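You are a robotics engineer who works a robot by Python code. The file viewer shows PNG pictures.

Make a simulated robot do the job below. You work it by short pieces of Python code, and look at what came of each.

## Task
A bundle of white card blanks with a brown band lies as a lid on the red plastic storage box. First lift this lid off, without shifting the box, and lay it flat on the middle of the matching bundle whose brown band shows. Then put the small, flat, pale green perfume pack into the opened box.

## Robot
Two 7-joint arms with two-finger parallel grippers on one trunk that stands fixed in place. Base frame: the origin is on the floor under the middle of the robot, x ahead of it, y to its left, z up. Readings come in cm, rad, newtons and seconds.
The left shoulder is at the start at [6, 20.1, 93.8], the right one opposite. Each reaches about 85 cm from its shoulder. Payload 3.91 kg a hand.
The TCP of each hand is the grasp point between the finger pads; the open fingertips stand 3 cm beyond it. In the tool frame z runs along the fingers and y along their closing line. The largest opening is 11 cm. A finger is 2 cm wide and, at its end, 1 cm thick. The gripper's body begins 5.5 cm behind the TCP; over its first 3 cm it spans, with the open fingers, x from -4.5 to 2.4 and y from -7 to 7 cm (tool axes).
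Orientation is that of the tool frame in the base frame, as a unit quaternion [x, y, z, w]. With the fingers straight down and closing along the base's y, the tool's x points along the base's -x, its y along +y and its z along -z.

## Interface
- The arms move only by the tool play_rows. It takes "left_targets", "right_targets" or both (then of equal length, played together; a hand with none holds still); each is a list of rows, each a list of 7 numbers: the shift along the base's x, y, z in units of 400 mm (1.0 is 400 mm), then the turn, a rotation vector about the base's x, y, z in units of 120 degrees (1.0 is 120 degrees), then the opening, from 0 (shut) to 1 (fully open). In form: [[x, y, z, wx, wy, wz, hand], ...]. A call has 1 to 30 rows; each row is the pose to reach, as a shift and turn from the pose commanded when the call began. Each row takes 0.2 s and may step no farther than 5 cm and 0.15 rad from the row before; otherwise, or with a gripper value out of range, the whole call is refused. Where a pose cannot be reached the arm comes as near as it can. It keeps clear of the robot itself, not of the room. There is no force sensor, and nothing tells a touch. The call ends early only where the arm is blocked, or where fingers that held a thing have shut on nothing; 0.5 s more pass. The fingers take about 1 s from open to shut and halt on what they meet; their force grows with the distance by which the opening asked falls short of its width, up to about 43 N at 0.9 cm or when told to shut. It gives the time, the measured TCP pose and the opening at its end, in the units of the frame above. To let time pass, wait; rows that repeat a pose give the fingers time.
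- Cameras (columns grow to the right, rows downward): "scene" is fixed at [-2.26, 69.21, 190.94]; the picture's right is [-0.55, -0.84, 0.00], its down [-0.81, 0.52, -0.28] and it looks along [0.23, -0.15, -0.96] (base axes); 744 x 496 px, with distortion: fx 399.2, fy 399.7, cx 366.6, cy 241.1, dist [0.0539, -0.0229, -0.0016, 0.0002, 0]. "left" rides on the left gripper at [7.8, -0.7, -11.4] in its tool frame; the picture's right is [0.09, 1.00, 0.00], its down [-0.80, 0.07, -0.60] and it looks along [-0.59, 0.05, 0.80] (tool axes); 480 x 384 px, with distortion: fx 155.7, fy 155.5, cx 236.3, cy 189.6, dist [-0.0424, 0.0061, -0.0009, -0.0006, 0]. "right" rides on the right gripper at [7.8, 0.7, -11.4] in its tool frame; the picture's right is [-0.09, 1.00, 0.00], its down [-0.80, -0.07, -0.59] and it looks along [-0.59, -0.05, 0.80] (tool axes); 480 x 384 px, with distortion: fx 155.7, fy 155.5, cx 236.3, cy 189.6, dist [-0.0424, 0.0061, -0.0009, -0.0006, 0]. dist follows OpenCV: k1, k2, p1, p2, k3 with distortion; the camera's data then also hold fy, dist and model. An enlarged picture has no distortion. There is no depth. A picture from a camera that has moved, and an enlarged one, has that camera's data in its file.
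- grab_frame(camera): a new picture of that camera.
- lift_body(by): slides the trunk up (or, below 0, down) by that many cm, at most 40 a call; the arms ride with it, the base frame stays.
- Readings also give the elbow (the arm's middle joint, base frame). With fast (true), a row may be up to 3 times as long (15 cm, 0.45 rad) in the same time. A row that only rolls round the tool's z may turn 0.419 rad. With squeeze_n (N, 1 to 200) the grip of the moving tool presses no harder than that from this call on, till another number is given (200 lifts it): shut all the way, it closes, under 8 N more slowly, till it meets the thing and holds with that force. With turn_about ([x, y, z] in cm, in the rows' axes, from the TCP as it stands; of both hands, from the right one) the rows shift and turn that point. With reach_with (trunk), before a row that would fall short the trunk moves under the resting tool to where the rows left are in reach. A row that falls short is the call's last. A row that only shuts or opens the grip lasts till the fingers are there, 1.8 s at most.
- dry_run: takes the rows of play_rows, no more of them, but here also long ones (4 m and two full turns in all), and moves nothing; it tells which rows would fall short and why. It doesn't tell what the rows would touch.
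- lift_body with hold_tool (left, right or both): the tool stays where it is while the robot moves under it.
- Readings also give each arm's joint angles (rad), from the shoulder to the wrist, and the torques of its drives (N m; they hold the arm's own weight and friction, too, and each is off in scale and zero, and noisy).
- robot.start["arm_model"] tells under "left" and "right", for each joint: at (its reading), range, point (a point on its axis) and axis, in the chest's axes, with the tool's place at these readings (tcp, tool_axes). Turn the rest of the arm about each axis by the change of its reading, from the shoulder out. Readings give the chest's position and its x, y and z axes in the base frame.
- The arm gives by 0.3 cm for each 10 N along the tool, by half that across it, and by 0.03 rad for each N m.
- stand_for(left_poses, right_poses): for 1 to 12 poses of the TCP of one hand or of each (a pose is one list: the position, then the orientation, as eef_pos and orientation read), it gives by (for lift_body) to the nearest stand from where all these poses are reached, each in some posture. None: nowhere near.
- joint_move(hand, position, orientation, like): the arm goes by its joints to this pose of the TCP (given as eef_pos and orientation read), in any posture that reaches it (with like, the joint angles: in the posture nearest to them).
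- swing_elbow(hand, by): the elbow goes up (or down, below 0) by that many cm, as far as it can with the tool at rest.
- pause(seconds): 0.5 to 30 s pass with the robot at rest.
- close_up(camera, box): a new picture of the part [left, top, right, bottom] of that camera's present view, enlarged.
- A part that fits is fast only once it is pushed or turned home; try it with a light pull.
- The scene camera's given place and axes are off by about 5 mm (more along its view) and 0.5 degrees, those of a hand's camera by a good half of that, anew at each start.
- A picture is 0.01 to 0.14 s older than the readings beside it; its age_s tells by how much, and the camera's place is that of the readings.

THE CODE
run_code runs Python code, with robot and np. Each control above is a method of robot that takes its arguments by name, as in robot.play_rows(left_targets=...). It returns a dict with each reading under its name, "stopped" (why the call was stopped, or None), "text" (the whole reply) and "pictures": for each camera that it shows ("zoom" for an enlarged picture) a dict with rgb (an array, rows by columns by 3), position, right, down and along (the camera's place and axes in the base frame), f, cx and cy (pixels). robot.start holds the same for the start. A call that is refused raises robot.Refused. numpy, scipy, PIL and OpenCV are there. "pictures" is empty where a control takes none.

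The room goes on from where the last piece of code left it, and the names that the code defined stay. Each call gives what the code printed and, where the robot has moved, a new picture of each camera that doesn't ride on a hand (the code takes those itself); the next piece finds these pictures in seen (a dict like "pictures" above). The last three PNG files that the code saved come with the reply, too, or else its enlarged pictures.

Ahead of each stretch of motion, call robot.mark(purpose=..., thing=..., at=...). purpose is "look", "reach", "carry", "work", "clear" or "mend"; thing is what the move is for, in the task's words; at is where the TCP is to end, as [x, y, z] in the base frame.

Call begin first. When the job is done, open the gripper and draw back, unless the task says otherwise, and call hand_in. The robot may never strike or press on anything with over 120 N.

Request:
begin()

```text
The code runs in /workdir/runs/start0.
time_s: 0.0
left_eef_pos: [32.07, 41.34, 115.57]
left_orientation: [0.0, 1.0, -0.002, -0.001]
left_width: 11.0
left_joint angles: [0.236, -0.051, 0.033, 1.175, -0.363, 1.922, -0.346]
left_joint torques: [-0.94, -5.06, 1.69, -6.2, -0.12, 0.11, -0.04]
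left_elbow: [4.28, 31.33, 125.65]
right_eef_pos: [37.05, 6.63, 117.17]
right_orientation: [0.0, 1.0, -0.001, -0.001]
right_width: 11.01
right_joint angles: [-0.955, 0.628, -0.099, 0.792, -0.182, 1.988, 0.815]
right_joint torques: [-2.13, -11.34, 0.1, -6.27, -0.02, -0.06, 0.02]
right_elbow: [17.3, -13.97, 124.96]
trunk travel left (down, up): [-38.2, 20.8]
chest position: [0.09, 0.07, 93.63]
chest axes: [[1.0, 0.0, -0.0012], [0.0, 1.0, -0.0011], [0.0012, 0.0011, 1.0]]
at 0 s; pictures: scene
```

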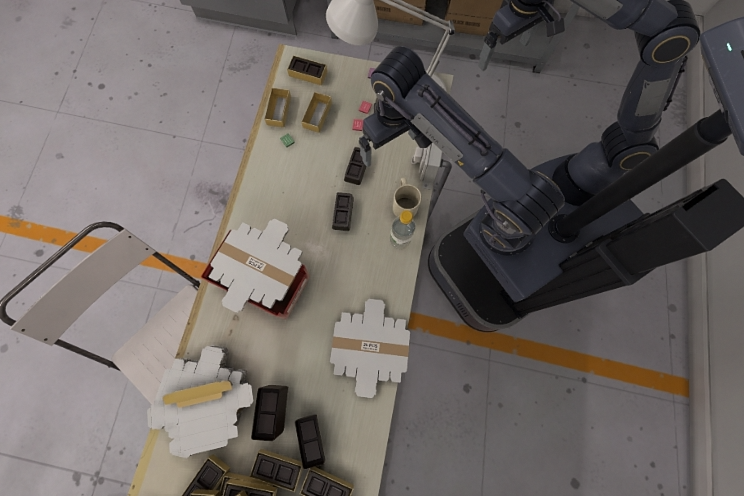

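```python
from PIL import Image
import json
print(robot.start.keys())
print(robot.start['arm_model'])
s=robot.start['pictures']['scene']
print({k:v for k,v in s.items() if k!='rgb'})
r=robot.close_up(camera='scene',box=[180,200,330,330]); Image.fromarray(r['pictures']['zoom']['rgb']).save('a.png'); print({k:v for k,v in r['pictures']['zoom'].items() if k!='rgb'}, r['pictures']['zoom']['rgb'].shape); z_box=r['pictures']['zoom']
r=robot.close_up(camera='scene',box=[305,285,435,410]); Image.fromarray(r['pictures']['zoom']['rgb']).save('b.png'); z_b2=r['pictures']['zoom']
r=robot.close_up(camera='scene',box=[245,75,395,195]); Image.fromarray(r['pictures']['zoom']['rgb']).save('c.png'); z_pk=r['pictures']['zoom']
```

```text
dict_keys(['stopped', 'text', 'time_s', 'left_eef_pos', 'left_orientation', 'left_width', 'left_joint angles', 'left_joint torques', 'left_elbow', 'right_eef_pos', 'right_orientation', 'right_width', 'right_joint angles', 'right_joint torques', 'right_elbow', 'trunk travel left (down, up)', 'chest position', 'chest axes', 'pictures', 'arm_model'])
{'left': {'at': [0.23614, -0.05079, 0.03368, 1.17548, -0.3639, 1.92126, -0.34505], 'range': [[-2.25147, 2.25147], [-1.46608, 2.05949], [-2.56563, 2.56563], [0.03491, 2.6529], [-2.86234, 2.86234], [-2.00713, 2.00713], [-3.00197, 3.00197]], 'point': [[5.91, 14.53, -15.07], [5.89, 20.04, 0.05], [5.38, 23.39, 9.61], [4.18, 31.2, 31.91], [13.0, 34.37, 35.35], [31.75, 41.1, 42.67], [31.76, 41.11, 35.67]], 'axis': [[-0.0011, 0.3419, 0.9398], [-0.2336, 0.9137, -0.3326], [0.0505, -0.3303, -0.9426], [-0.2008, 0.9211, -0.3335], [-0.8835, -0.3173, -0.3447], [-0.3383, 0.9411, 0.0006], [-0.0012, -0.0011, 1.0]], 'slides': [False, False, False, False, False, False, False], 'tcp': [31.77, 41.12, 22.16], 'tool_axes': [[-1.0, 0.0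, -0.0012], [0.0, 1.0, 0.0011], [0.0012, 0.0011, -1.0]]}, 'right': {'at': [-0.95539, 0.62797, -0.09879, 0.79273, -0.18134, 1.98723, 0.81559], 'range': [[-2.25147, 2.25147], [-1.46608, 2.05949], [-2.56563, 2.56563], [0.03491, 2.6529], [-2.86234, 2.86234], [-2.00713, 2.00713], [-3.00197, 3.00197]], 'point': [[5.91, -14.71, -15.11], [5.89, -20.24, 0.01], [9.32, -18.5, 9.39], [17.32, -14.43, 31.28], [23.57, -7.78, 35.34], [36.85, 6.34, 43.95], [36.86, 6.35, 36.95]], 'axis': [[0.0011, 0.3439, -0.939], [-0.8168, 0.542, 0.1976], [0.338, 0.1721, 0.9253], [-0.7668, 0.6205, 0.1647], [0.626, 0.6658, 0.4061], [-0.7285, 0.685, -0.0001], [0.0013, 0.0012, -1.0]], 'slides': [False, False, False, False, False, False, False], 'tcp': [36.87, 6.37, 23.45], 'tool_axes': [[-1.0, -0.0005, -0.0013], [-0.0005, 1.0, 0.0012], [0.0013, 0.0012, -1.0]]}}
{'position': array([ -2.26,  69.21, 190.94]), 'right': array([-0.5452, -0.8383,  0.    ]), 'down': array([-0.8051,  0.5236, -0.2789]), 'along': array([ 0.2338, -0.152 , -0.9603]), 'f': 399.2, 'cx': 366.6, 'cy': 241.1, 'fy': 399.7, 'dist': array([ 0.0539, -0.0229, -0.0016,  0.0002,  0.    ]), 'model': 'radial', 'age_s': 0.031}
{'position': array([ -2.26,  69.21, 190.94]), 'right': array([-0.5452, -0.8383,  0.    ]), 'down': array([-0.8051,  0.5236, -0.2789]), 'along': array([ 0.2338, -0.152 , -0.9603]), 'f': 1541.1, 'cx': 798.9, 'cy': 158.0, 'age_s': 0.031} (500, 744, 3)
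at 0 s; pictures: a.png, b.png, c.png
```

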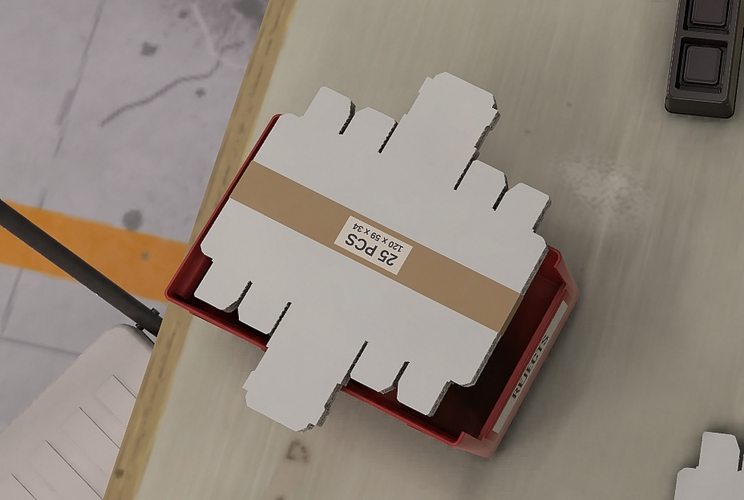

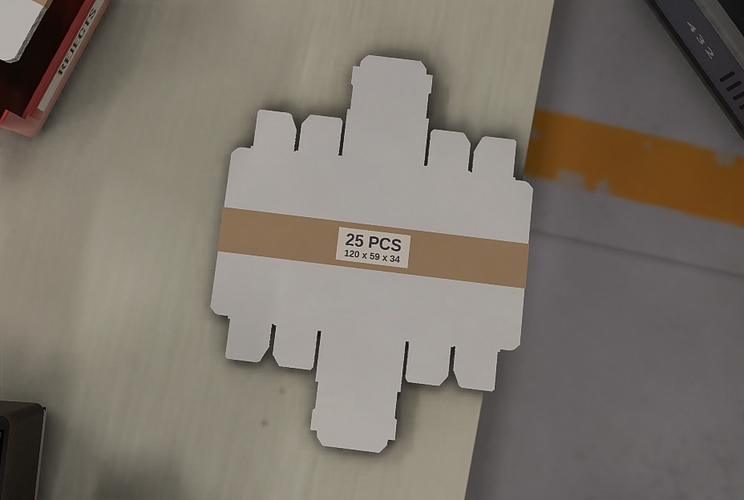

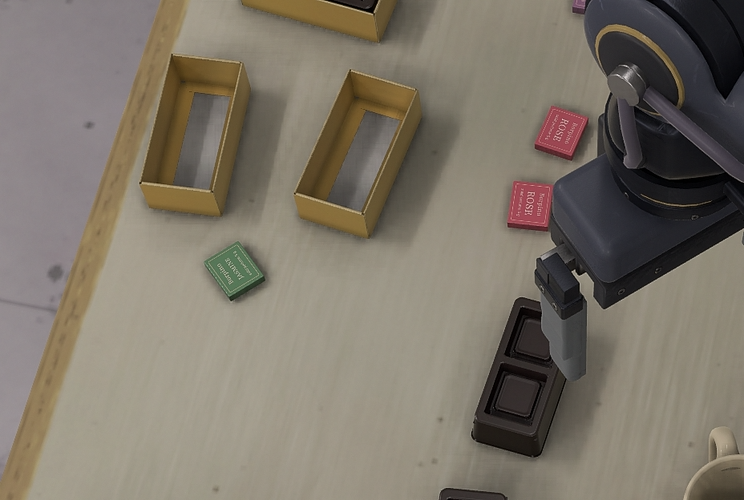

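```python
L0=robot.grab_frame(camera='left')['pictures']['left']
R0=robot.grab_frame(camera='right')['pictures']['right']
for p,n in((L0,'a'),(R0,'b')):
    Image.fromarray(p['rgb']).resize((1200,960),Image.LANCZOS).save(n+'.png')
    print({k:v for k,v in p.items() if k!='rgb'})
S0=robot.grab_frame(camera='scene')['pictures']['scene']
Image.fromarray(S0['rgb']).resize((1488,992),Image.LANCZOS).save('c.png')
```

```text
{'position': array([ 24.17,  40.74, 127.05]), 'right': array([-0.0869,  0.9962, -0.0014]), 'down': array([0.8023, 0.0709, 0.5928]), 'along': array([ 0.5907,  0.0504, -0.8053]), 'f': 155.7, 'cx': 236.3, 'cy': 189.6, 'fy': 155.5, 'dist': array([-0.0424,  0.0061, -0.0009, -0.0006,  0.    ]), 'model': 'radial', 'age_s': 0.038}
{'position': array([ 29.37,   7.25, 128.42]), 'right': array([ 8.570e-02,  9.964e-01, -7.000e-04]), 'down': array([ 0.8025, -0.0685,  0.5928]), 'along': array([ 0.5905, -0.0514, -0.8054]), 'f': 155.7, 'cx': 236.3, 'cy': 189.6, 'fy': 155.5, 'dist': array([-0.0424,  0.0061, -0.0009, -0.0006,  0.    ]), 'model': 'radial', 'age_s': 0.03}
at 0 s; pictures: a.png, b.png, c.png
```

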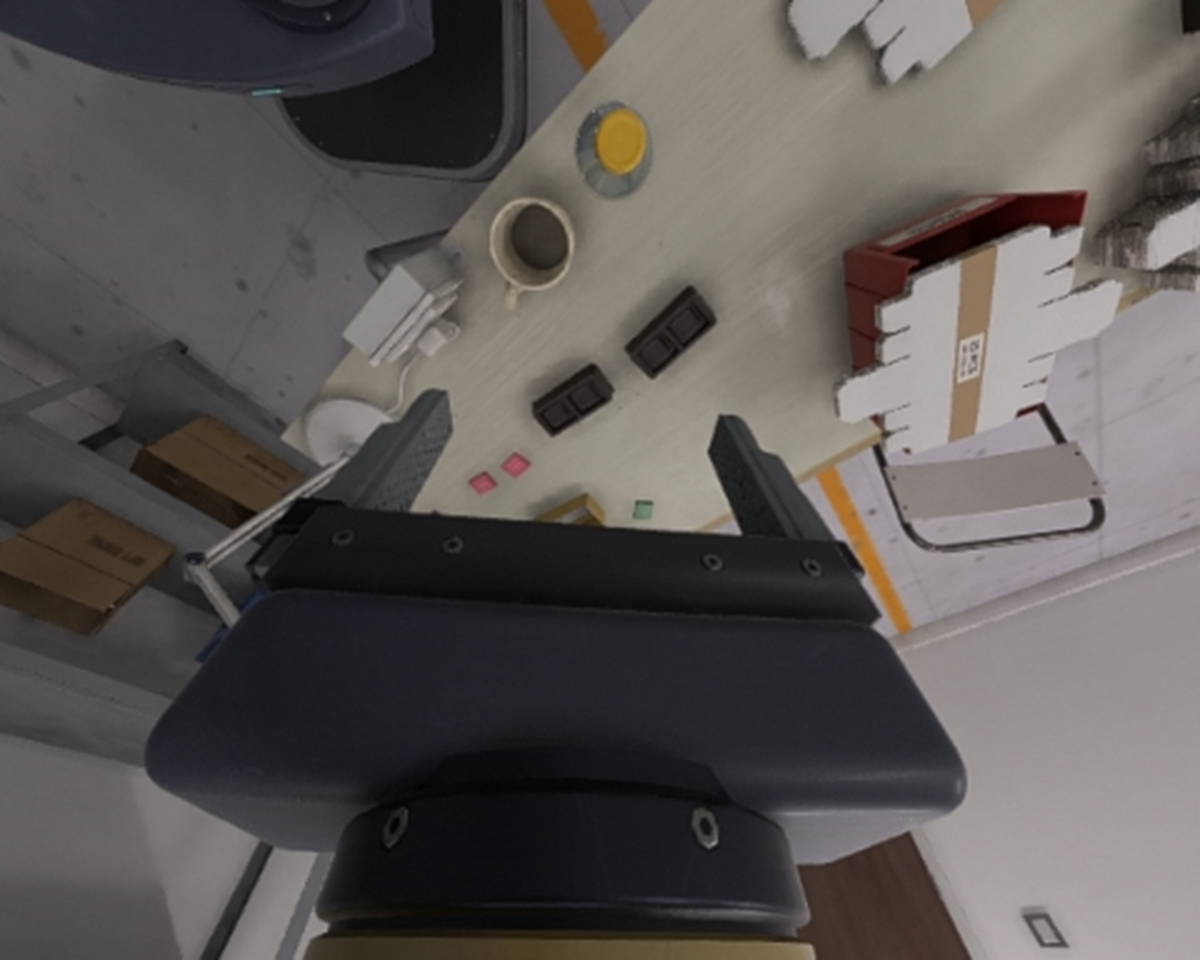

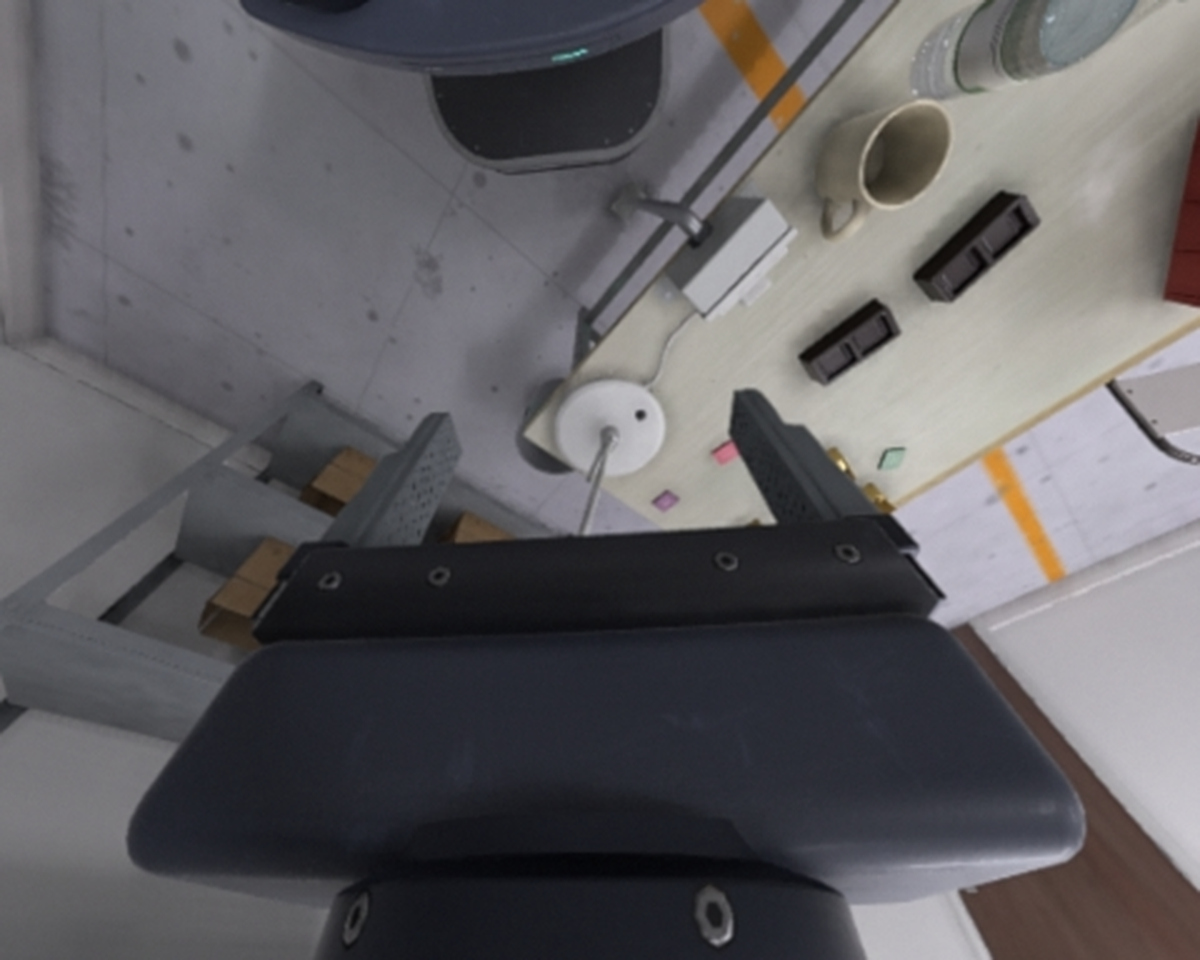

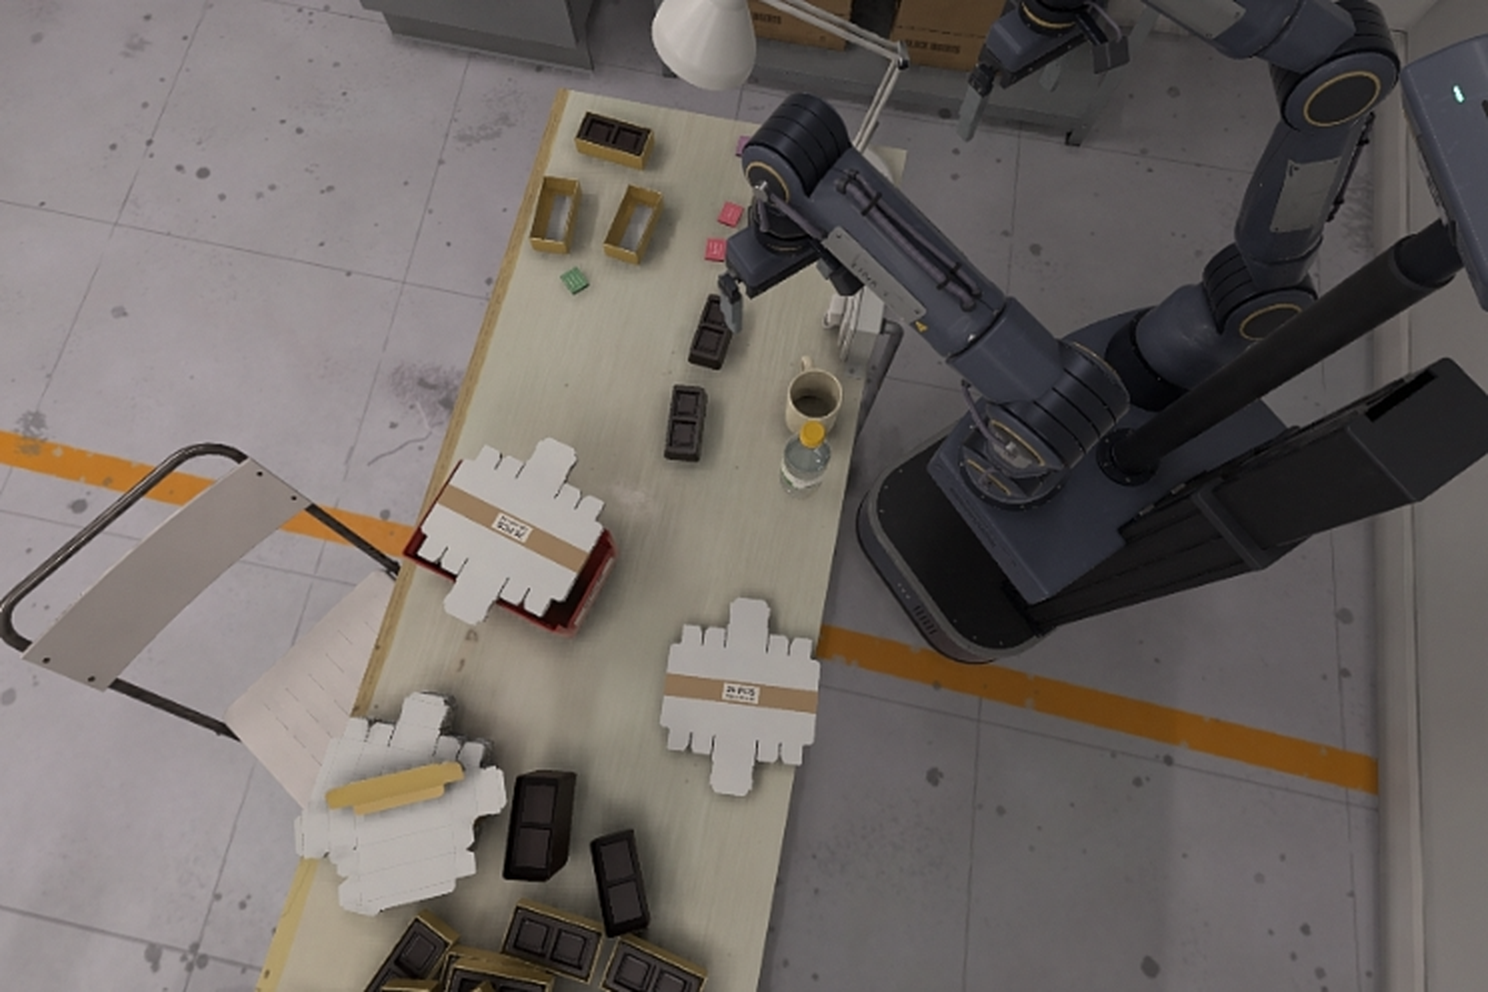

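```python
import cv2
from scipy.spatial.transform import Rotation as Rot
def ray(p,u,v):
    f=p['f']; fy=p.get('fy',f)
    if 'dist' in p and p['dist'] is not None:
        K=np.array([[f,0,p['cx']],[0,fy,p['cy']],[0,0,1.]])
        x,y=cv2.undistortPointsIter(np.array([[[u,v]]],float),K,np.array(p['dist'],float),None,None,(3,100,1e-10))[0,0]
    else:
        x,y=(u-p['cx'])/f,(v-p['cy'])/fy
    d=np.array(p['along'])+x*np.array(p['right'])+y*np.array(p['down'])
    return np.array(p['position'],float),d/np.linalg.norm(d)
def proj(p,X):
    X=np.array(X,float)-p['position']
    c=np.array([X@p['right'],X@p['down'],X@p['along']])
    f=p['f']; fy=p.get('fy',f)
    K=np.array([[f,0,p['cx']],[0,fy,p['cy']],[0,0,1.]])
    return cv2.projectPoints(c.reshape(1,3),np.zeros(3),np.zeros(3),K,np.array(p.get('dist',np.zeros(5)),float))[0].ravel()
def atz(p,u,v,z):
    o,d=ray(p,u,v); return o+d*(z-o[2])/d[2]
def tri(*obs):
    A=np.zeros((3,3));b=np.zeros(3);rs=[ray(*o) for o in obs]
    for o,d in rs:
        M=np.eye(3)-np.outer(d,d);A+=M;b+=M@o
    X=np.linalg.solve(A,b)
    return X.round(2),[round(float(np.linalg.norm(np.cross(X-o,d))),2) for o,d in rs]
def zoom(cam,box,name=None):
    z=robot.close_up(camera=cam,box=box)['pictures']['zoom']
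    if name: Image.fromarray(z['rgb']).save(name)
    return z
zl_box=zoom('left',[325,65,465,195],'a.png')
zl_b2=zoom('left',[300,0,420,60],'b.png')
zl_pk=zoom('left',[180,160,280,220],'c.png')
print(zl_box['rgb'].shape,zl_box['f'])
```

```text
(384, 480, 3) 425.8
at 0 s; pictures: a.png, b.png, c.png
```

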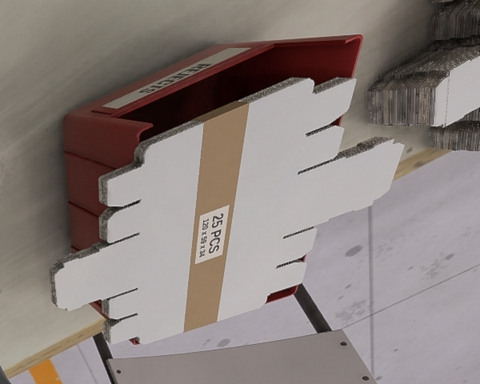

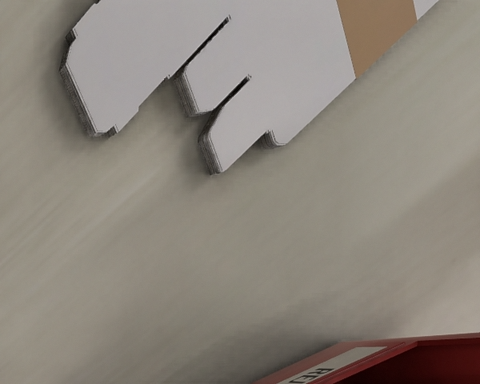

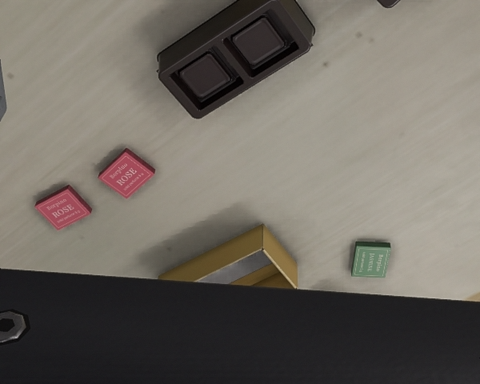

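```python
for n,a,b in [('label',(373,245),(211,235)),('bf1',(521,293),(203,123)),('bf2',(501,333),(248,102)),('bb1',(253,161),(184,331)),('bb2',(226,206),(217,322)),('boxcorner far front',(461,437),(361,36))]:
    print(n,tri((z_box,*a),(zl_box,*b)))
print('pack',tri((z_pk,235,270),(zl_pk,371,262)), tri((z_pk,235,270),(zl_pk,371,262),(R0,892/2.5,459/2.5)))
print('rose',tri((z_pk,531,204),(zl_pk,127,175)),tri((z_pk,562,130),(zl_pk,63,209)))
for a,b in [((222,207),(356,78)),((217,252),(417,20)),((342,155),(230,17)),((298,151),(250,77))]:
    print('b2',tri((z_b2,*a),(zl_b2,*b)))
print('bottle cap',tri((S0,811/2,433/2),(L0,622/2.5,140/2.5)))
print('mug',tri((S0,815/2,394/2),(L0,532/2.5,244/2.5),(R0,907/2.5,155/2.5)))
print('spot',tri((z_pk,441,417),(zl_pk,359,35)),tri((z_pk,409,463),(zl_pk,325,64)))
```

```text
label (array([33.59, 80.68, 88.85]), [0.37, 0.37])
bf1 (array([25.27, 73.99, 88.81]), [0.4, 0.4])
bf2 (array([23.66, 76.48, 88.78]), [0.4, 0.4])
bb1 (array([43.3 , 84.7 , 88.99]), [0.39, 0.39])
bb2 (array([41.92, 87.82, 88.52]), [0.65, 0.65])
boxcorner far front (array([19.2 , 82.21, 88.14]), [0.36, 0.36])
pack (array([67.8 , 53.82, 76.84]), [0.41, 0.41]) (array([68.35, 53.82, 76.37]), [0.59, 0.26, 0.33])
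rose (array([59.45, 32.33, 78.05]), [0.22, 0.22]) (array([63.46, 26.89, 78.12]), [0.14, 0.14])
b2 (array([ 7.85, 74.23, 76.17]), [0.29, 0.29])
b2 (array([ 5.5 , 76.12, 76.16]), [0.33, 0.33])
b2 (array([ 6.33, 65.42, 76.3 ]), [0.38, 0.38])
b2 (array([ 8.29, 67.85, 76.28]), [0.42, 0.42])
bottle cap (array([21.12, 42.35, 95.4 ]), [0.09, 0.09])
mug (array([28.42, 35.54, 84.96]), [0.26, 0.21, 0.09])
spot (array([45.34, 48.37, 81.66]), [0.9, 0.9]) (array([53.85, 48.81, 63.74]), [1.52, 1.52])
at 0 s; pictures: none, as the robot has not moved
```

```python
def rectify(p,c,ang,z,half=16,ppc=28,name=None,grid=2):
    n=int(2*half*ppc)
    a=np.radians(ang);e1=np.array([np.cos(a),np.sin(a),0]);e2=np.array([-np.sin(a),np.cos(a),0])
    u,v=np.meshgrid((np.arange(n)-n/2)/ppc,(n/2-np.arange(n))/ppc)
    X=np.array([c[0],c[1],z])+u[...,None]*e1+v[...,None]*e2-p['position']
    x=X@p['right']/(X@p['along']);y=X@p['down']/(X@p['along'])
    if 'dist' in p:
        k1,k2,p1,p2,_=p['dist'];r2=x*x+y*y;s=1+k1*r2+k2*r2*r2
        x,y=x*s+2*p1*x*y+p2*(r2+2*x*x),y*s+p1*(r2+2*y*y)+2*p2*x*y
    im=cv2.remap(p['rgb'],(x*p['f']+p['cx']).astype(np.float32),(y*p.get('fy',p['f'])+p['cy']).astype(np.float32),cv2.INTER_CUBIC)
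    raw=im.copy()
    if grid:
        ov=im.copy()
        for g in range(-int(half)//grid*grid,int(half)+1,grid):
            q=int(round(n/2+g*ppc));col=(255,0,0) if g==0 else (0,90,255)
            cv2.line(ov,(q,0),(q,n),col,1);cv2.line(ov,(0,n-q),(n,n-q),col,1)
        im=cv2.addWeighted(ov,.35,im,.65,0)
        for g in range(-int(half)//grid*grid,int(half)+1,grid):
            q=int(round(n/2+g*ppc))
            cv2.putText(im,str(g),(q+2,12),0,.4,(255,255,0),1);cv2.putText(im,str(g),(2,n-q-2),0,.4,(255,255,0),1)
    if name: Image.fromarray(im).save(name)
    return raw
c1=atz(z_box,373,245,88.8);c2=atz(z_b2,373,247,76.2);print(c1,c2)
d=atz(z_box,253,161,88.8)-atz(z_box,521,293,88.8);a1=np.degrees(np.arctan2(d[1],d[0]));print(a1,np.linalg.norm(d))
d=atz(z_b2,222,207,76.2)-atz(z_b2,528,243,76.2);a2=np.degrees(np.arctan2(d[1],d[0]));print(a2,np.linalg.norm(d))
_=rectify(z_box,c1,a1,88.8,name='a.png');_=rectify(z_b2,c2,a2,76.2,name='b.png')
zl_tab=zoom('left',[325,125,395,185]); Image.fromarray(zl_tab['rgb']).resize((960,768),Image.LANCZOS).save('c.png')
```

```text
[33.21753612 80.64081958 88.8       ] [-0.34430547 66.763757   76.2       ]
30.952988600746977 21.08677424793462
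50.44168537945471 21.257614667716446
at 0 s; pictures: a.png, b.png, c.png
```

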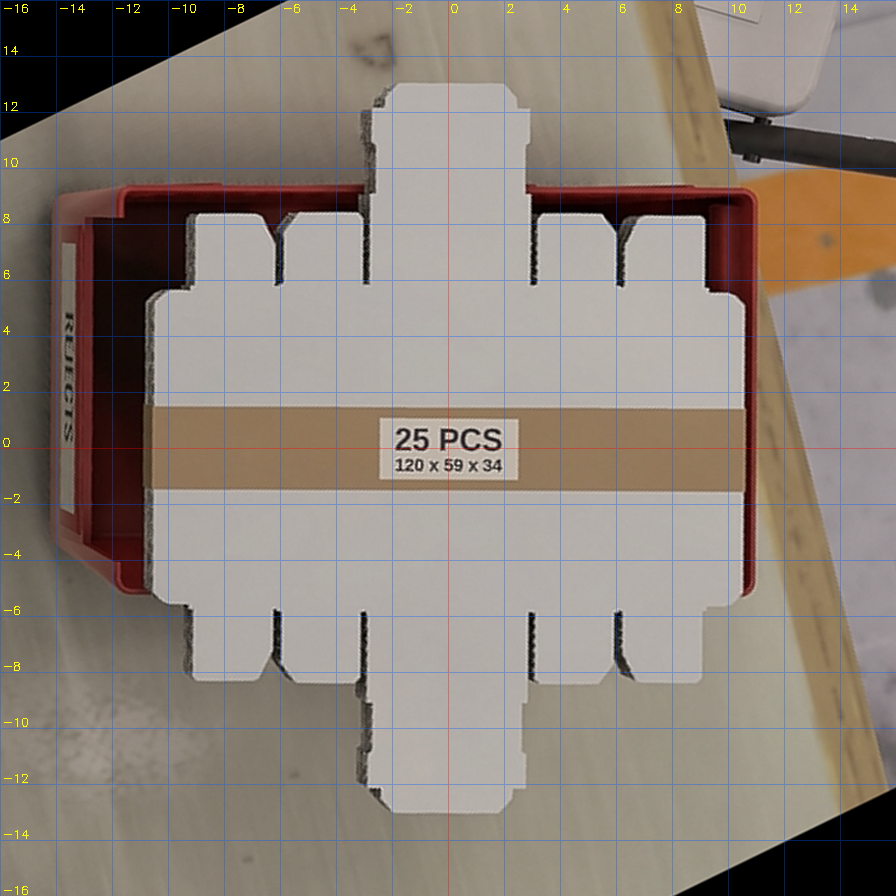

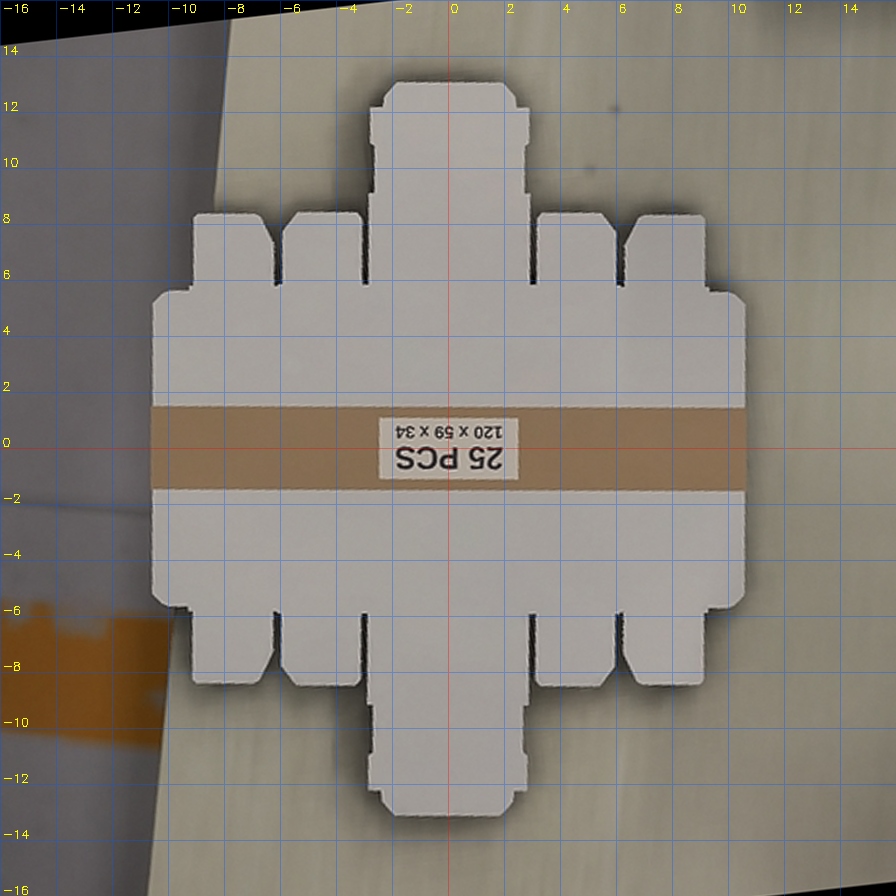

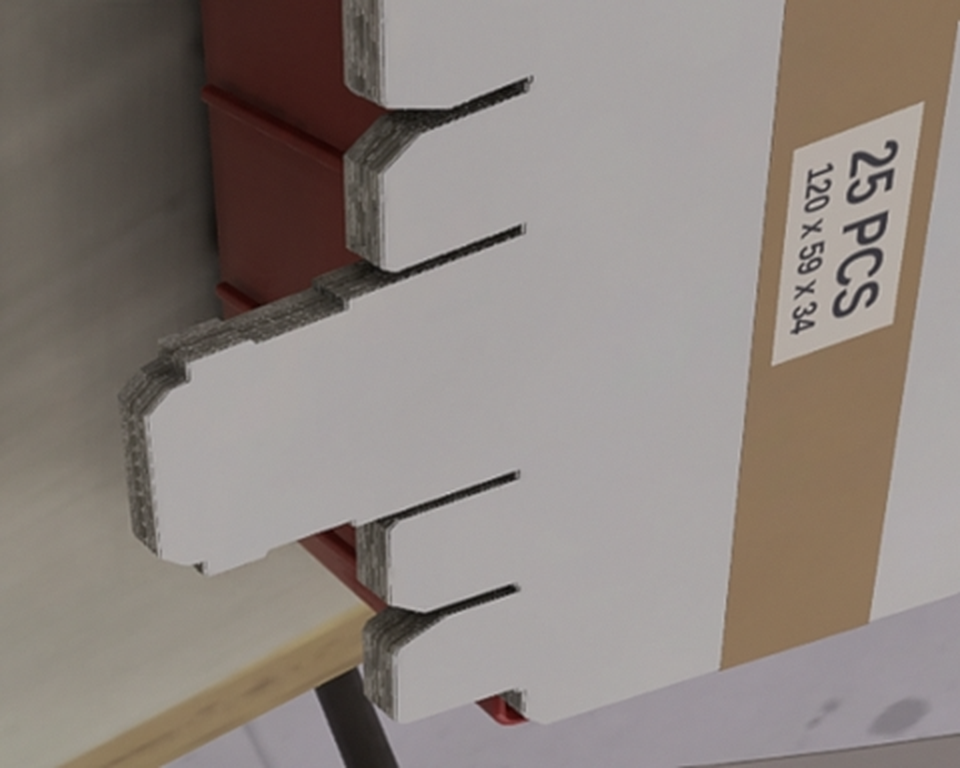

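```python
def Rside(yaw,pitch=0):
    a=np.radians(yaw);p=np.radians(pitch)
    z=np.array([np.cos(a)*np.cos(p),np.sin(a)*np.cos(p),np.sin(p)]);x=np.array([-np.sin(a),np.cos(a),0]);y=np.cross(z,x)
    return Rot.from_matrix(np.c_[x,y,z])
cur_p=np.array(robot.start['left_eef_pos'],float);cur_R=Rot.from_quat(robot.start['left_orientation']);cur_w=1.0
def torows(poses):
    return [list(map(float,np.r_[(p-cur_p)/40,(R*cur_R.inv()).as_rotvec()/np.radians(120),w])) for p,R,w in poses]
def dirv(a): return np.array([np.cos(np.radians(a)),np.sin(np.radians(a)),0])
g=np.array([33.35,80.65,88.2])-13.3*dirv(121)
pl=np.array([-0.3,66.8,77.2])-13.9*dirv(50.4)
print(g,pl)
poses=[(g-6*dirv(121),Rside(121),.5),(g,Rside(121),.5),(g+[0,0,10],Rside(121),.5),(np.array([20,62,106.]),Rside(85),.5),(pl+[0,0,20],Rside(50.4),.5),(pl,Rside(50.4),.5),(pl-6*dirv(50.4),Rside(50.4),.5)]
r=robot.dry_run(left_targets=torows(poses));print(r['text'])
r=robot.stand_for(left_poses=[list(map(float,np.r_[p,R.as_quat()])) for p,R,w in poses]);print(r['text'])
z=zoom('left',[120,140,200,215]); Image.fromarray(z['rgb']).resize((960,768),Image.LANCZOS).save('a.png'); zf1=z
z=zoom('left',[270,150,350,225]); Image.fromarray(z['rgb']).resize((960,768),Image.LANCZOS).save('b.png'); zf2=z
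zs_r=zoom('scene',[465,0,585,80],'c.png')
```

```text
[40.2000064 69.2496749 88.2      ] [-9.16019346 56.08986593 77.2       ]
left hand would fall short: row 5, 6, 7 (row 5: the arm would meet the robot's body; short by 6.2 cm and 0.122 rad; another posture of the arm reaches the last pose; with reach_with the robot looks for a place from which the rows are in reach)
by: 0.0
at 0 s; pictures: scene, a.png, b.png, c.png
```

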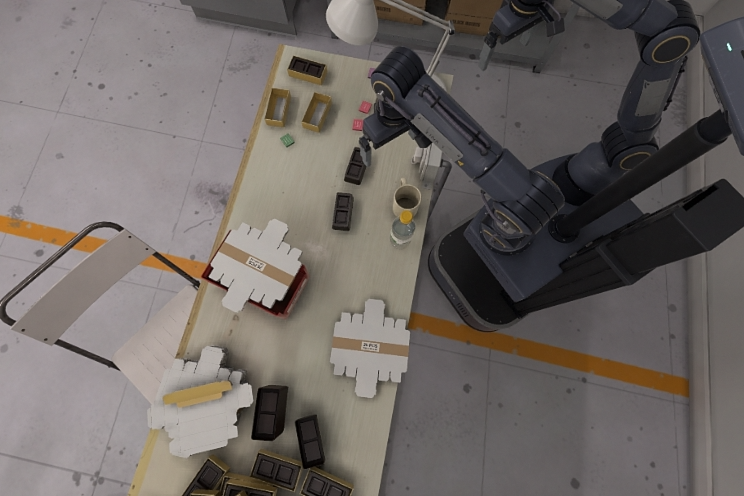

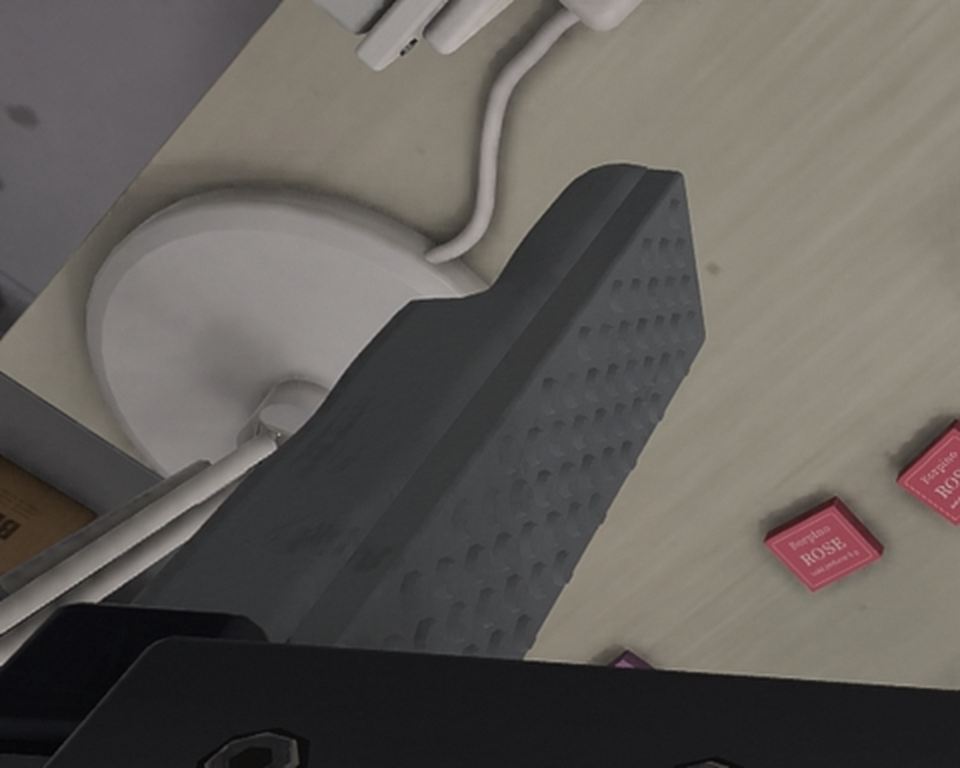

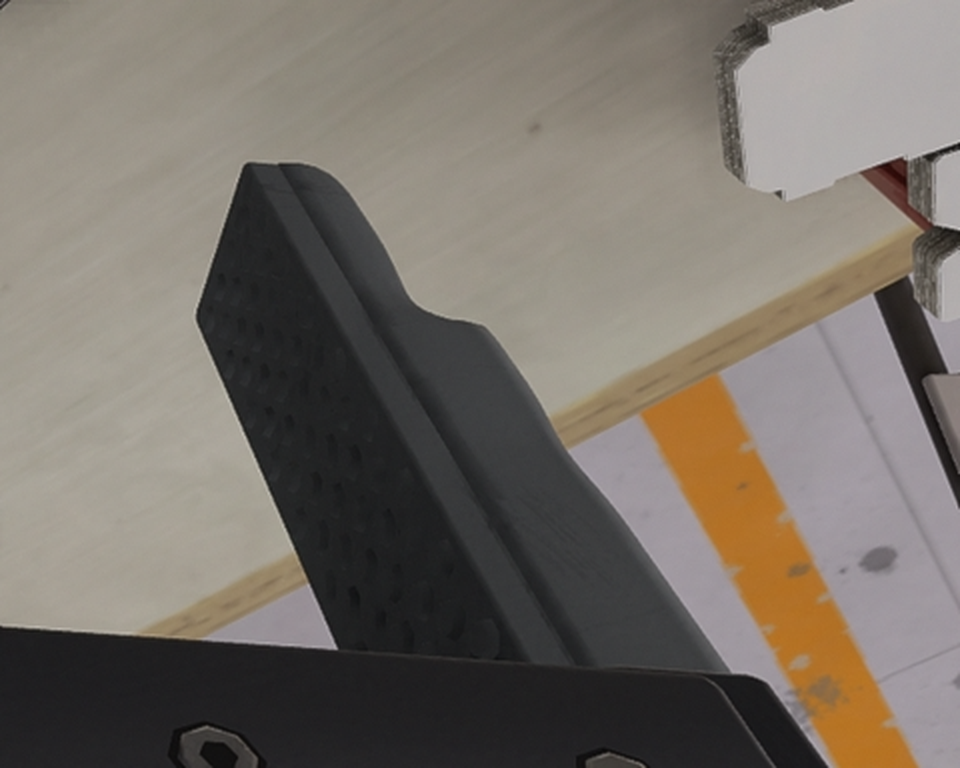

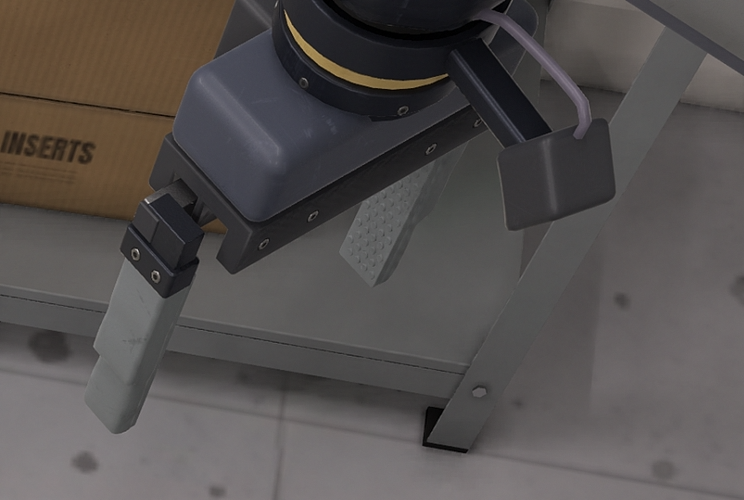

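```python
from scipy.optimize import least_squares
AM=robot.start['arm_model']['left']
P=np.array(AM['point']);AX=np.array(AM['axis']);AX/=np.linalg.norm(AX,axis=1)[:,None];Q0=np.array(AM['at']);RG=np.array(AM['range'])
CH=np.array(robot.start['chest position']);CA=np.array(robot.start['chest axes']).T
def fk(q,dz=0):
    R=np.eye(3);t=np.zeros(3);pts=[]
    for i in range(7):
        pts.append(R@P[i]+t)
        Ri=cv2.Rodrigues(AX[i]*(q[i]-Q0[i]))[0]
        t=t+R@(P[i]-Ri@P[i]);R=R@Ri
    tcp=R@np.array(AM['tcp'])+t;Rt=R@np.array(AM['tool_axes']).T
    o=CH+[0,0,dz]
    return CA@tcp+o,CA@Rt,np.array(pts)@CA.T+o
def ik(p,R,q0,dz=0,w=0.01):
    Rm=R.as_matrix()
    def f(q):
        a,b,_=fk(q,dz);return np.r_[a-p,20*cv2.Rodrigues(b@Rm.T)[0].ravel(),w*(q-q0)]
    s=least_squares(f,np.clip(q0,RG[:,0]+1e-3,RG[:,1]-1e-3),bounds=(RG[:,0],RG[:,1]),max_nfev=80)
    return s.x,np.linalg.norm(s.fun[:6])
np.set_printoptions(precision=2,suppress=True,linewidth=160)
print(fk(Q0)[0])
rng=np.random.default_rng(0)
for nm,(p,R,_) in (('pick',poses[1]),('place',poses[5])):
  for dz in (0,15):
    out=[]
    for k in range(25):
        q,e=ik(p,R,rng.uniform(RG[:,0],RG[:,1]),dz)
        if e<.05: out.append((q,fk(q,dz)[2][3]))
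    print(nm,dz,'wrist',p-20.5*R.as_matrix()[:,2])
    for q,e in sorted(out,key=lambda t:t[0][0]): print('  ',q,e)
```

```text
[ 31.89  41.21 115.71]
pick 0 wrist [50.76 51.68 88.2 ]
   [ 0.08  1.39 -1.47  1.12  2.56 -0.99 -2.73] [39.12 24.62 98.52]
   [ 0.08  1.34 -1.38  1.12  2.45 -1.02 -2.68] [38.76 25.39 99.99]
   [ 0.17  1.14 -0.98  1.12 -1.12  1.21  0.62] [ 36.2   29.92 105.2 ]
   [ 0.23  1.07 -0.81  1.12 -1.27  1.29  0.66] [ 34.84  32.08 106.55]
   [ 0.24  1.06 -0.78  1.12 -1.3   1.31  0.66] [ 34.58  32.49 106.75]
   [ 0.34  0.99 -0.55  1.12 -1.48  1.42  0.68] [ 32.66  35.37 107.71]
   [ 0.35  0.99 -0.54  1.12 -1.48  1.43  0.68] [ 32.57  35.51 107.74]
   [ 0.41  0.97 -0.41  1.12 -1.57  1.49  0.69] [ 31.53  37.02 107.93]
   [ 0.53  0.94 -0.17  1.12 -1.74  1.6   0.68] [ 29.53  39.83 107.76]
   [ 0.67  0.93  0.11  1.12 -1.93  1.72  0.64] [ 27.28  42.84 106.76]
   [ 0.72  0.94  0.22  1.12  1.13 -1.76 -2.52] [ 26.46  43.91 106.16]
   [ 0.81  0.96  0.38  1.12  1.01 -1.83 -2.55] [ 25.16  45.54 104.95]
   [ 0.9   1.92  2.56  1.12  1.82  1.65 -0.47] [25.74 39.41 74.17]
   [ 1.02  1.1   0.89  1.12 -2.58  2.01  0.4 ] [21.63 49.55 99.18]
   [ 1.05  1.78  2.17  1.12  2.17  1.85 -0.37] [22.41 44.65 77.22]
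   [ 1.13  1.61  1.85  1.12  2.53  1.99 -0.22] [20.4  48.31 81.86]
   [ 1.14  1.59  1.81  1.12 -0.56 -2.01  2.94] [20.23 48.67 82.55]
   [ 1.14  1.59  1.8   1.12 -0.56 -2.01  2.94] [20.22 48.7  82.6 ]
pick 15 wrist [50.76 51.68 88.2 ]
   [-2.19 -1.37 -2.49  0.9  -2.5   1.89  0.64] [ 25.32  47.68 105.83]
   [-2.17 -1.39 -2.42  0.9   0.58 -1.9  -2.53] [ 24.78  47.97 105.07]
   [ 0.26  1.85 -1.84  0.9   0.05  1.03  0.34] [37.35 24.91 97.03]
   [ 0.27  1.6  -1.28  0.9  -0.64  1.11  0.63] [ 38.57  28.21 104.78]
   [ 0.27  1.59 -1.27  0.9  -0.66  1.12  0.64] [ 38.56  28.32 104.93]
   [ 0.3   1.93 -2.04  0.9  -2.85 -1.05 -2.92] [36.19 24.74 94.22]
   [ 0.31  1.95 -2.09  0.9   0.35  1.05  0.2 ] [35.91 24.77 93.65]
   [ 0.4   1.39 -0.72  0.9  -1.24  1.33  0.8 ] [ 36.57  34.43 110.  ]
   [ 0.44  1.36 -0.62  0.9  -1.33  1.38  0.82] [ 35.92  35.68 110.52]
   [ 0.46  1.34 -0.56  0.9  -1.39  1.4   0.82] [ 35.51  36.42 110.76]
   [ 0.67  1.28 -0.04  0.9  -1.85  1.63  0.81] [ 31.38  42.3  110.8 ]
   [ 1.03  2.    2.22  0.9   2.06  1.73 -0.06] [21.83 40.11 86.5 ]
   [ 1.03  1.99  2.21  0.9   2.07  1.73 -0.05] [21.79 40.21 86.56]
   [ 1.06  1.96  2.11  0.9   2.16  1.77 -0.03] [21.34 41.32 87.29]
   [1.12 1.68 1.47 0.9  2.85 1.96 0.23] [20.57 47.2  94.67]
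place 0 wrist [-22.23  40.29  77.2 ]
   [-0.01 -1.24 -2.19  1.88  1.12  1.08  1.84] [-26.03  24.23 103.7 ]
   [-0.   -1.26 -2.17  1.88 -2.04 -1.06 -1.29] [-26.21  23.69 103.33]
   [ 0.01 -1.27 -2.16  1.88  1.09  1.05  1.86] [-26.3   23.36 103.11]
   [ 0.04 -1.32 -2.1   1.88 -2.12 -0.99 -1.24] [-26.76  21.73 101.89]
   [ 0.06 -1.37 -2.05  1.88 -2.17 -0.94 -1.21] [-27.06  20.43 100.79]
   [ 0.07 -1.38 -2.03  1.88  0.95  0.93  1.95] [-27.14  19.98 100.4 ]
   [ 0.08 -1.4  -2.02  1.88  0.92  0.91  1.96] [-27.23  19.48  99.93]
   [ 0.11 -1.46 -1.96  1.88 -2.3  -0.86 -1.12] [-27.41  18.    98.43]
   [ 0.11 -1.46 -1.96  1.88  0.84  0.85  2.02] [-27.41  17.99  98.42]
   [ 0.11 -1.47 -1.96  1.88 -2.31 -0.85 -1.12] [-27.43  17.85  98.26]
   [ 2.21  0.93 -0.27  1.88  1.79  2.    1.74] [-10.27  47.42 105.14]
   [ 2.24  0.93 -0.23  1.88 -1.37 -1.98 -1.41] [-10.85  46.92 105.49]
   [ 2.25  0.92 -0.22  1.88 -1.38 -1.97 -1.41] [-10.98  46.8  105.57]
place 15 wrist [-22.23  40.29  77.2 ]
   [ 2.16  1.36 -0.22  1.53 -1.23 -1.98 -1.49] [-12.43  48.3  105.72]
   [ 2.18  1.36 -0.19  1.53 -1.25 -1.96 -1.49] [-13.06  47.91 106.04]
   [ 2.21  1.36 -0.16  1.53  1.86  1.93  1.64] [-13.61  47.55 106.31]
   [ 2.22  1.35 -0.15  1.53 -1.29 -1.92 -1.51] [-13.94  47.32 106.46]
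   [ 2.24  1.35 -0.12  1.53 -1.31 -1.9  -1.51] [-14.37  47.01 106.65]
   [ 2.25  1.35 -0.11  1.53 -1.32 -1.89 -1.51] [-14.63  46.82 106.76]
   [ 2.25  1.35 -0.11  1.53  1.82  1.89  1.63] [-14.64  46.82 106.76]
at 0 s; pictures: none, as the robot has not moved
```

```python
def best_margin(p,R,dz,q0=np.array([2.1,1,-.2,1.8,-1.3,-1.8,-1.3])):
    Rm=R.as_matrix();mid=RG.mean(1);hw=(RG[:,1]-RG[:,0])/2
    def f(q):
        a,b,_=fk(q,dz);m=hw-np.abs(q-mid)
        return np.r_[10*(a-p),200*cv2.Rodrigues(b@Rm.T)[0].ravel(),0.3*np.exp(-m*4)]
    s=least_squares(f,q0,max_nfev=150);q=s.x
    return q,(hw-np.abs(q-mid)).min(),np.linalg.norm(s.fun[:6])
for yaw in (30,50,65,80,95):
    for dz in (-15,0,10,20):
        q,m,e=best_margin(pl,Rside(yaw),dz);print(yaw,dz,q,round(m,2),round(e,2),fk(q,dz)[2][3])
for off in (0,15,30):
  for h in (12,25):
    ps=[(g-6*dirv(121),Rside(121+off),.5),(g,Rside(121+off),.5),(g+[0,0,10],Rside(121+off),.5),(np.array([20,66,104.]),Rside(95+off),.5),(pl+[0,3,h],Rside(55+off),.5),(pl,Rside(50.4+off),.5),(pl-5*dirv(50.4),Rside(50.4+off),.5)]
    print(off,h,robot.dry_run(left_targets=torows(ps))['text'])
```

```text
30 -15 [ 2.3   0.58 -0.26  1.75 -1.66 -2.12 -1.06] -0.11 0.0 [ -6.38  42.75 100.49]
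30 0 [ 2.26  0.96 -0.21  1.62 -1.66 -2.02 -1.33] -0.02 0.0 [-11.69  46.83 104.42]
30 10 [ 2.23  1.24 -0.19  1.41 -1.6  -1.98 -1.39] 0.02 0.0 [-13.52  47.66 105.33]
30 20 [ 2.2   1.53 -0.18  1.1  -1.52 -1.95 -1.36] 0.05 0.0 [-13.91  46.21 105.56]
50 -15 [ 2.2   0.5  -0.42  2.01 -1.4  -2.03 -1.09] -0.02 0.0 [ -3.54  42.6  102.01]
50 0 [ 2.23  0.93 -0.25  1.88 -1.37 -1.99 -1.41] 0.01 0.0 [-10.54  47.2  105.28]
50 10 [ 2.21  1.22 -0.19  1.67 -1.31 -1.96 -1.49] 0.04 0.0 [-12.96  48.   105.97]
50 20 [ 2.17  1.5  -0.18  1.37 -1.22 -1.93 -1.47] 0.08 0.0 [-13.16  46.97 106.29]
65 -15 [ 2.09  0.44 -0.51  2.2  -1.17 -1.94 -1.1 ] 0.06 0.0 [ -1.17  42.25 103.16]
65 0 [ 2.2   0.91 -0.23  2.05 -1.12 -1.98 -1.46] 0.03 0.0 [ -9.82  47.45 105.68]
65 10 [ 2.2   1.21 -0.14  1.83 -1.08 -1.96 -1.56] 0.04 0.0 [-12.61  48.23 106.04]
65 20 [ 2.17  1.5  -0.11  1.53 -1.   -1.93 -1.56] 0.08 0.0 [-12.93  47.18 106.46]
80 -15 [ 1.95  0.37 -0.57  2.37 -0.9  -1.83 -1.13] 0.18 0.0 [  1.46  41.49 104.44]
80 0 [ 2.17  0.9  -0.16  2.2  -0.83 -1.98 -1.51] 0.02 0.0 [ -8.93  47.92 105.75]
80 10 [ 2.19  1.22 -0.05  1.97 -0.82 -1.98 -1.63] 0.03 0.0 [-12.3   48.45 105.77]
80 20 [ 2.15  1.5  -0.02  1.66 -0.77 -1.94 -1.63] 0.06 0.0 [-12.48  47.42 106.2 ]
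95 -15 [ 1.75  0.29 -0.59  2.5  -0.55 -1.68 -1.18] 0.15 0.0 [  4.23  40.13 105.83]
95 0 [ 2.13  0.9  -0.03  2.31 -0.49 -1.99 -1.55] 0.01 0.0 [ -8.03  48.42 105.68]
95 10 [ 2.18  1.23  0.09  2.06 -0.54 -2.01 -1.7 ] -0.0 0.0 [-12.16  48.58 105.2 ]
95 20 [ 2.14  1.51  0.11  1.75 -0.52 -1.97 -1.7 ] 0.04 0.0 [-12.2   47.46 105.69]
0 12 left hand would fall short: row 5, 6, 7 (row 5: joint 2, 6 at its end (1 is at the shoulder); short by 0.4 cm and 0.0 rad; another posture of the arm reaches the last pose; with reach_with the robot looks for a place from which the rows are in reach)
0 25 every row is in reach
15 12 left hand would fall short: row 6, 7 (row 6: joint 2, 6 at its end (1 is at the shoulder); short by 7.2 cm and 0.052 rad; another posture of the arm reaches the last pose; with reach_with the robot looks for a place from which the rows are in reach)
15 25 left hand would fall short: row 7 (row 7: joint 1, 6 at its end (1 is at the shoulder); short by 2.9 cm and 0.0 rad; another posture of the arm reaches the last pose; with reach_with the robot looks for a place from which the rows are in reach)
30 12 left hand would fall short: row 2, 7 (row 2: joint 4, 6 at its end (1 is at the shoulder); short by 2.8 cm and 0.0 rad; another posture of the arm reaches the last pose; with reach_with the robot looks for a place from which the rows are in reach)
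30 25 left hand would fall short: row 2 (row 2: joint 4, 6 at its end (1 is at the shoulder); short by 2.8 cm and 0.0 rad; another posture of the arm reaches the last pose; with reach_with the robot looks for a place from which the rows are in reach)
at 0 s; pictures: scene
```

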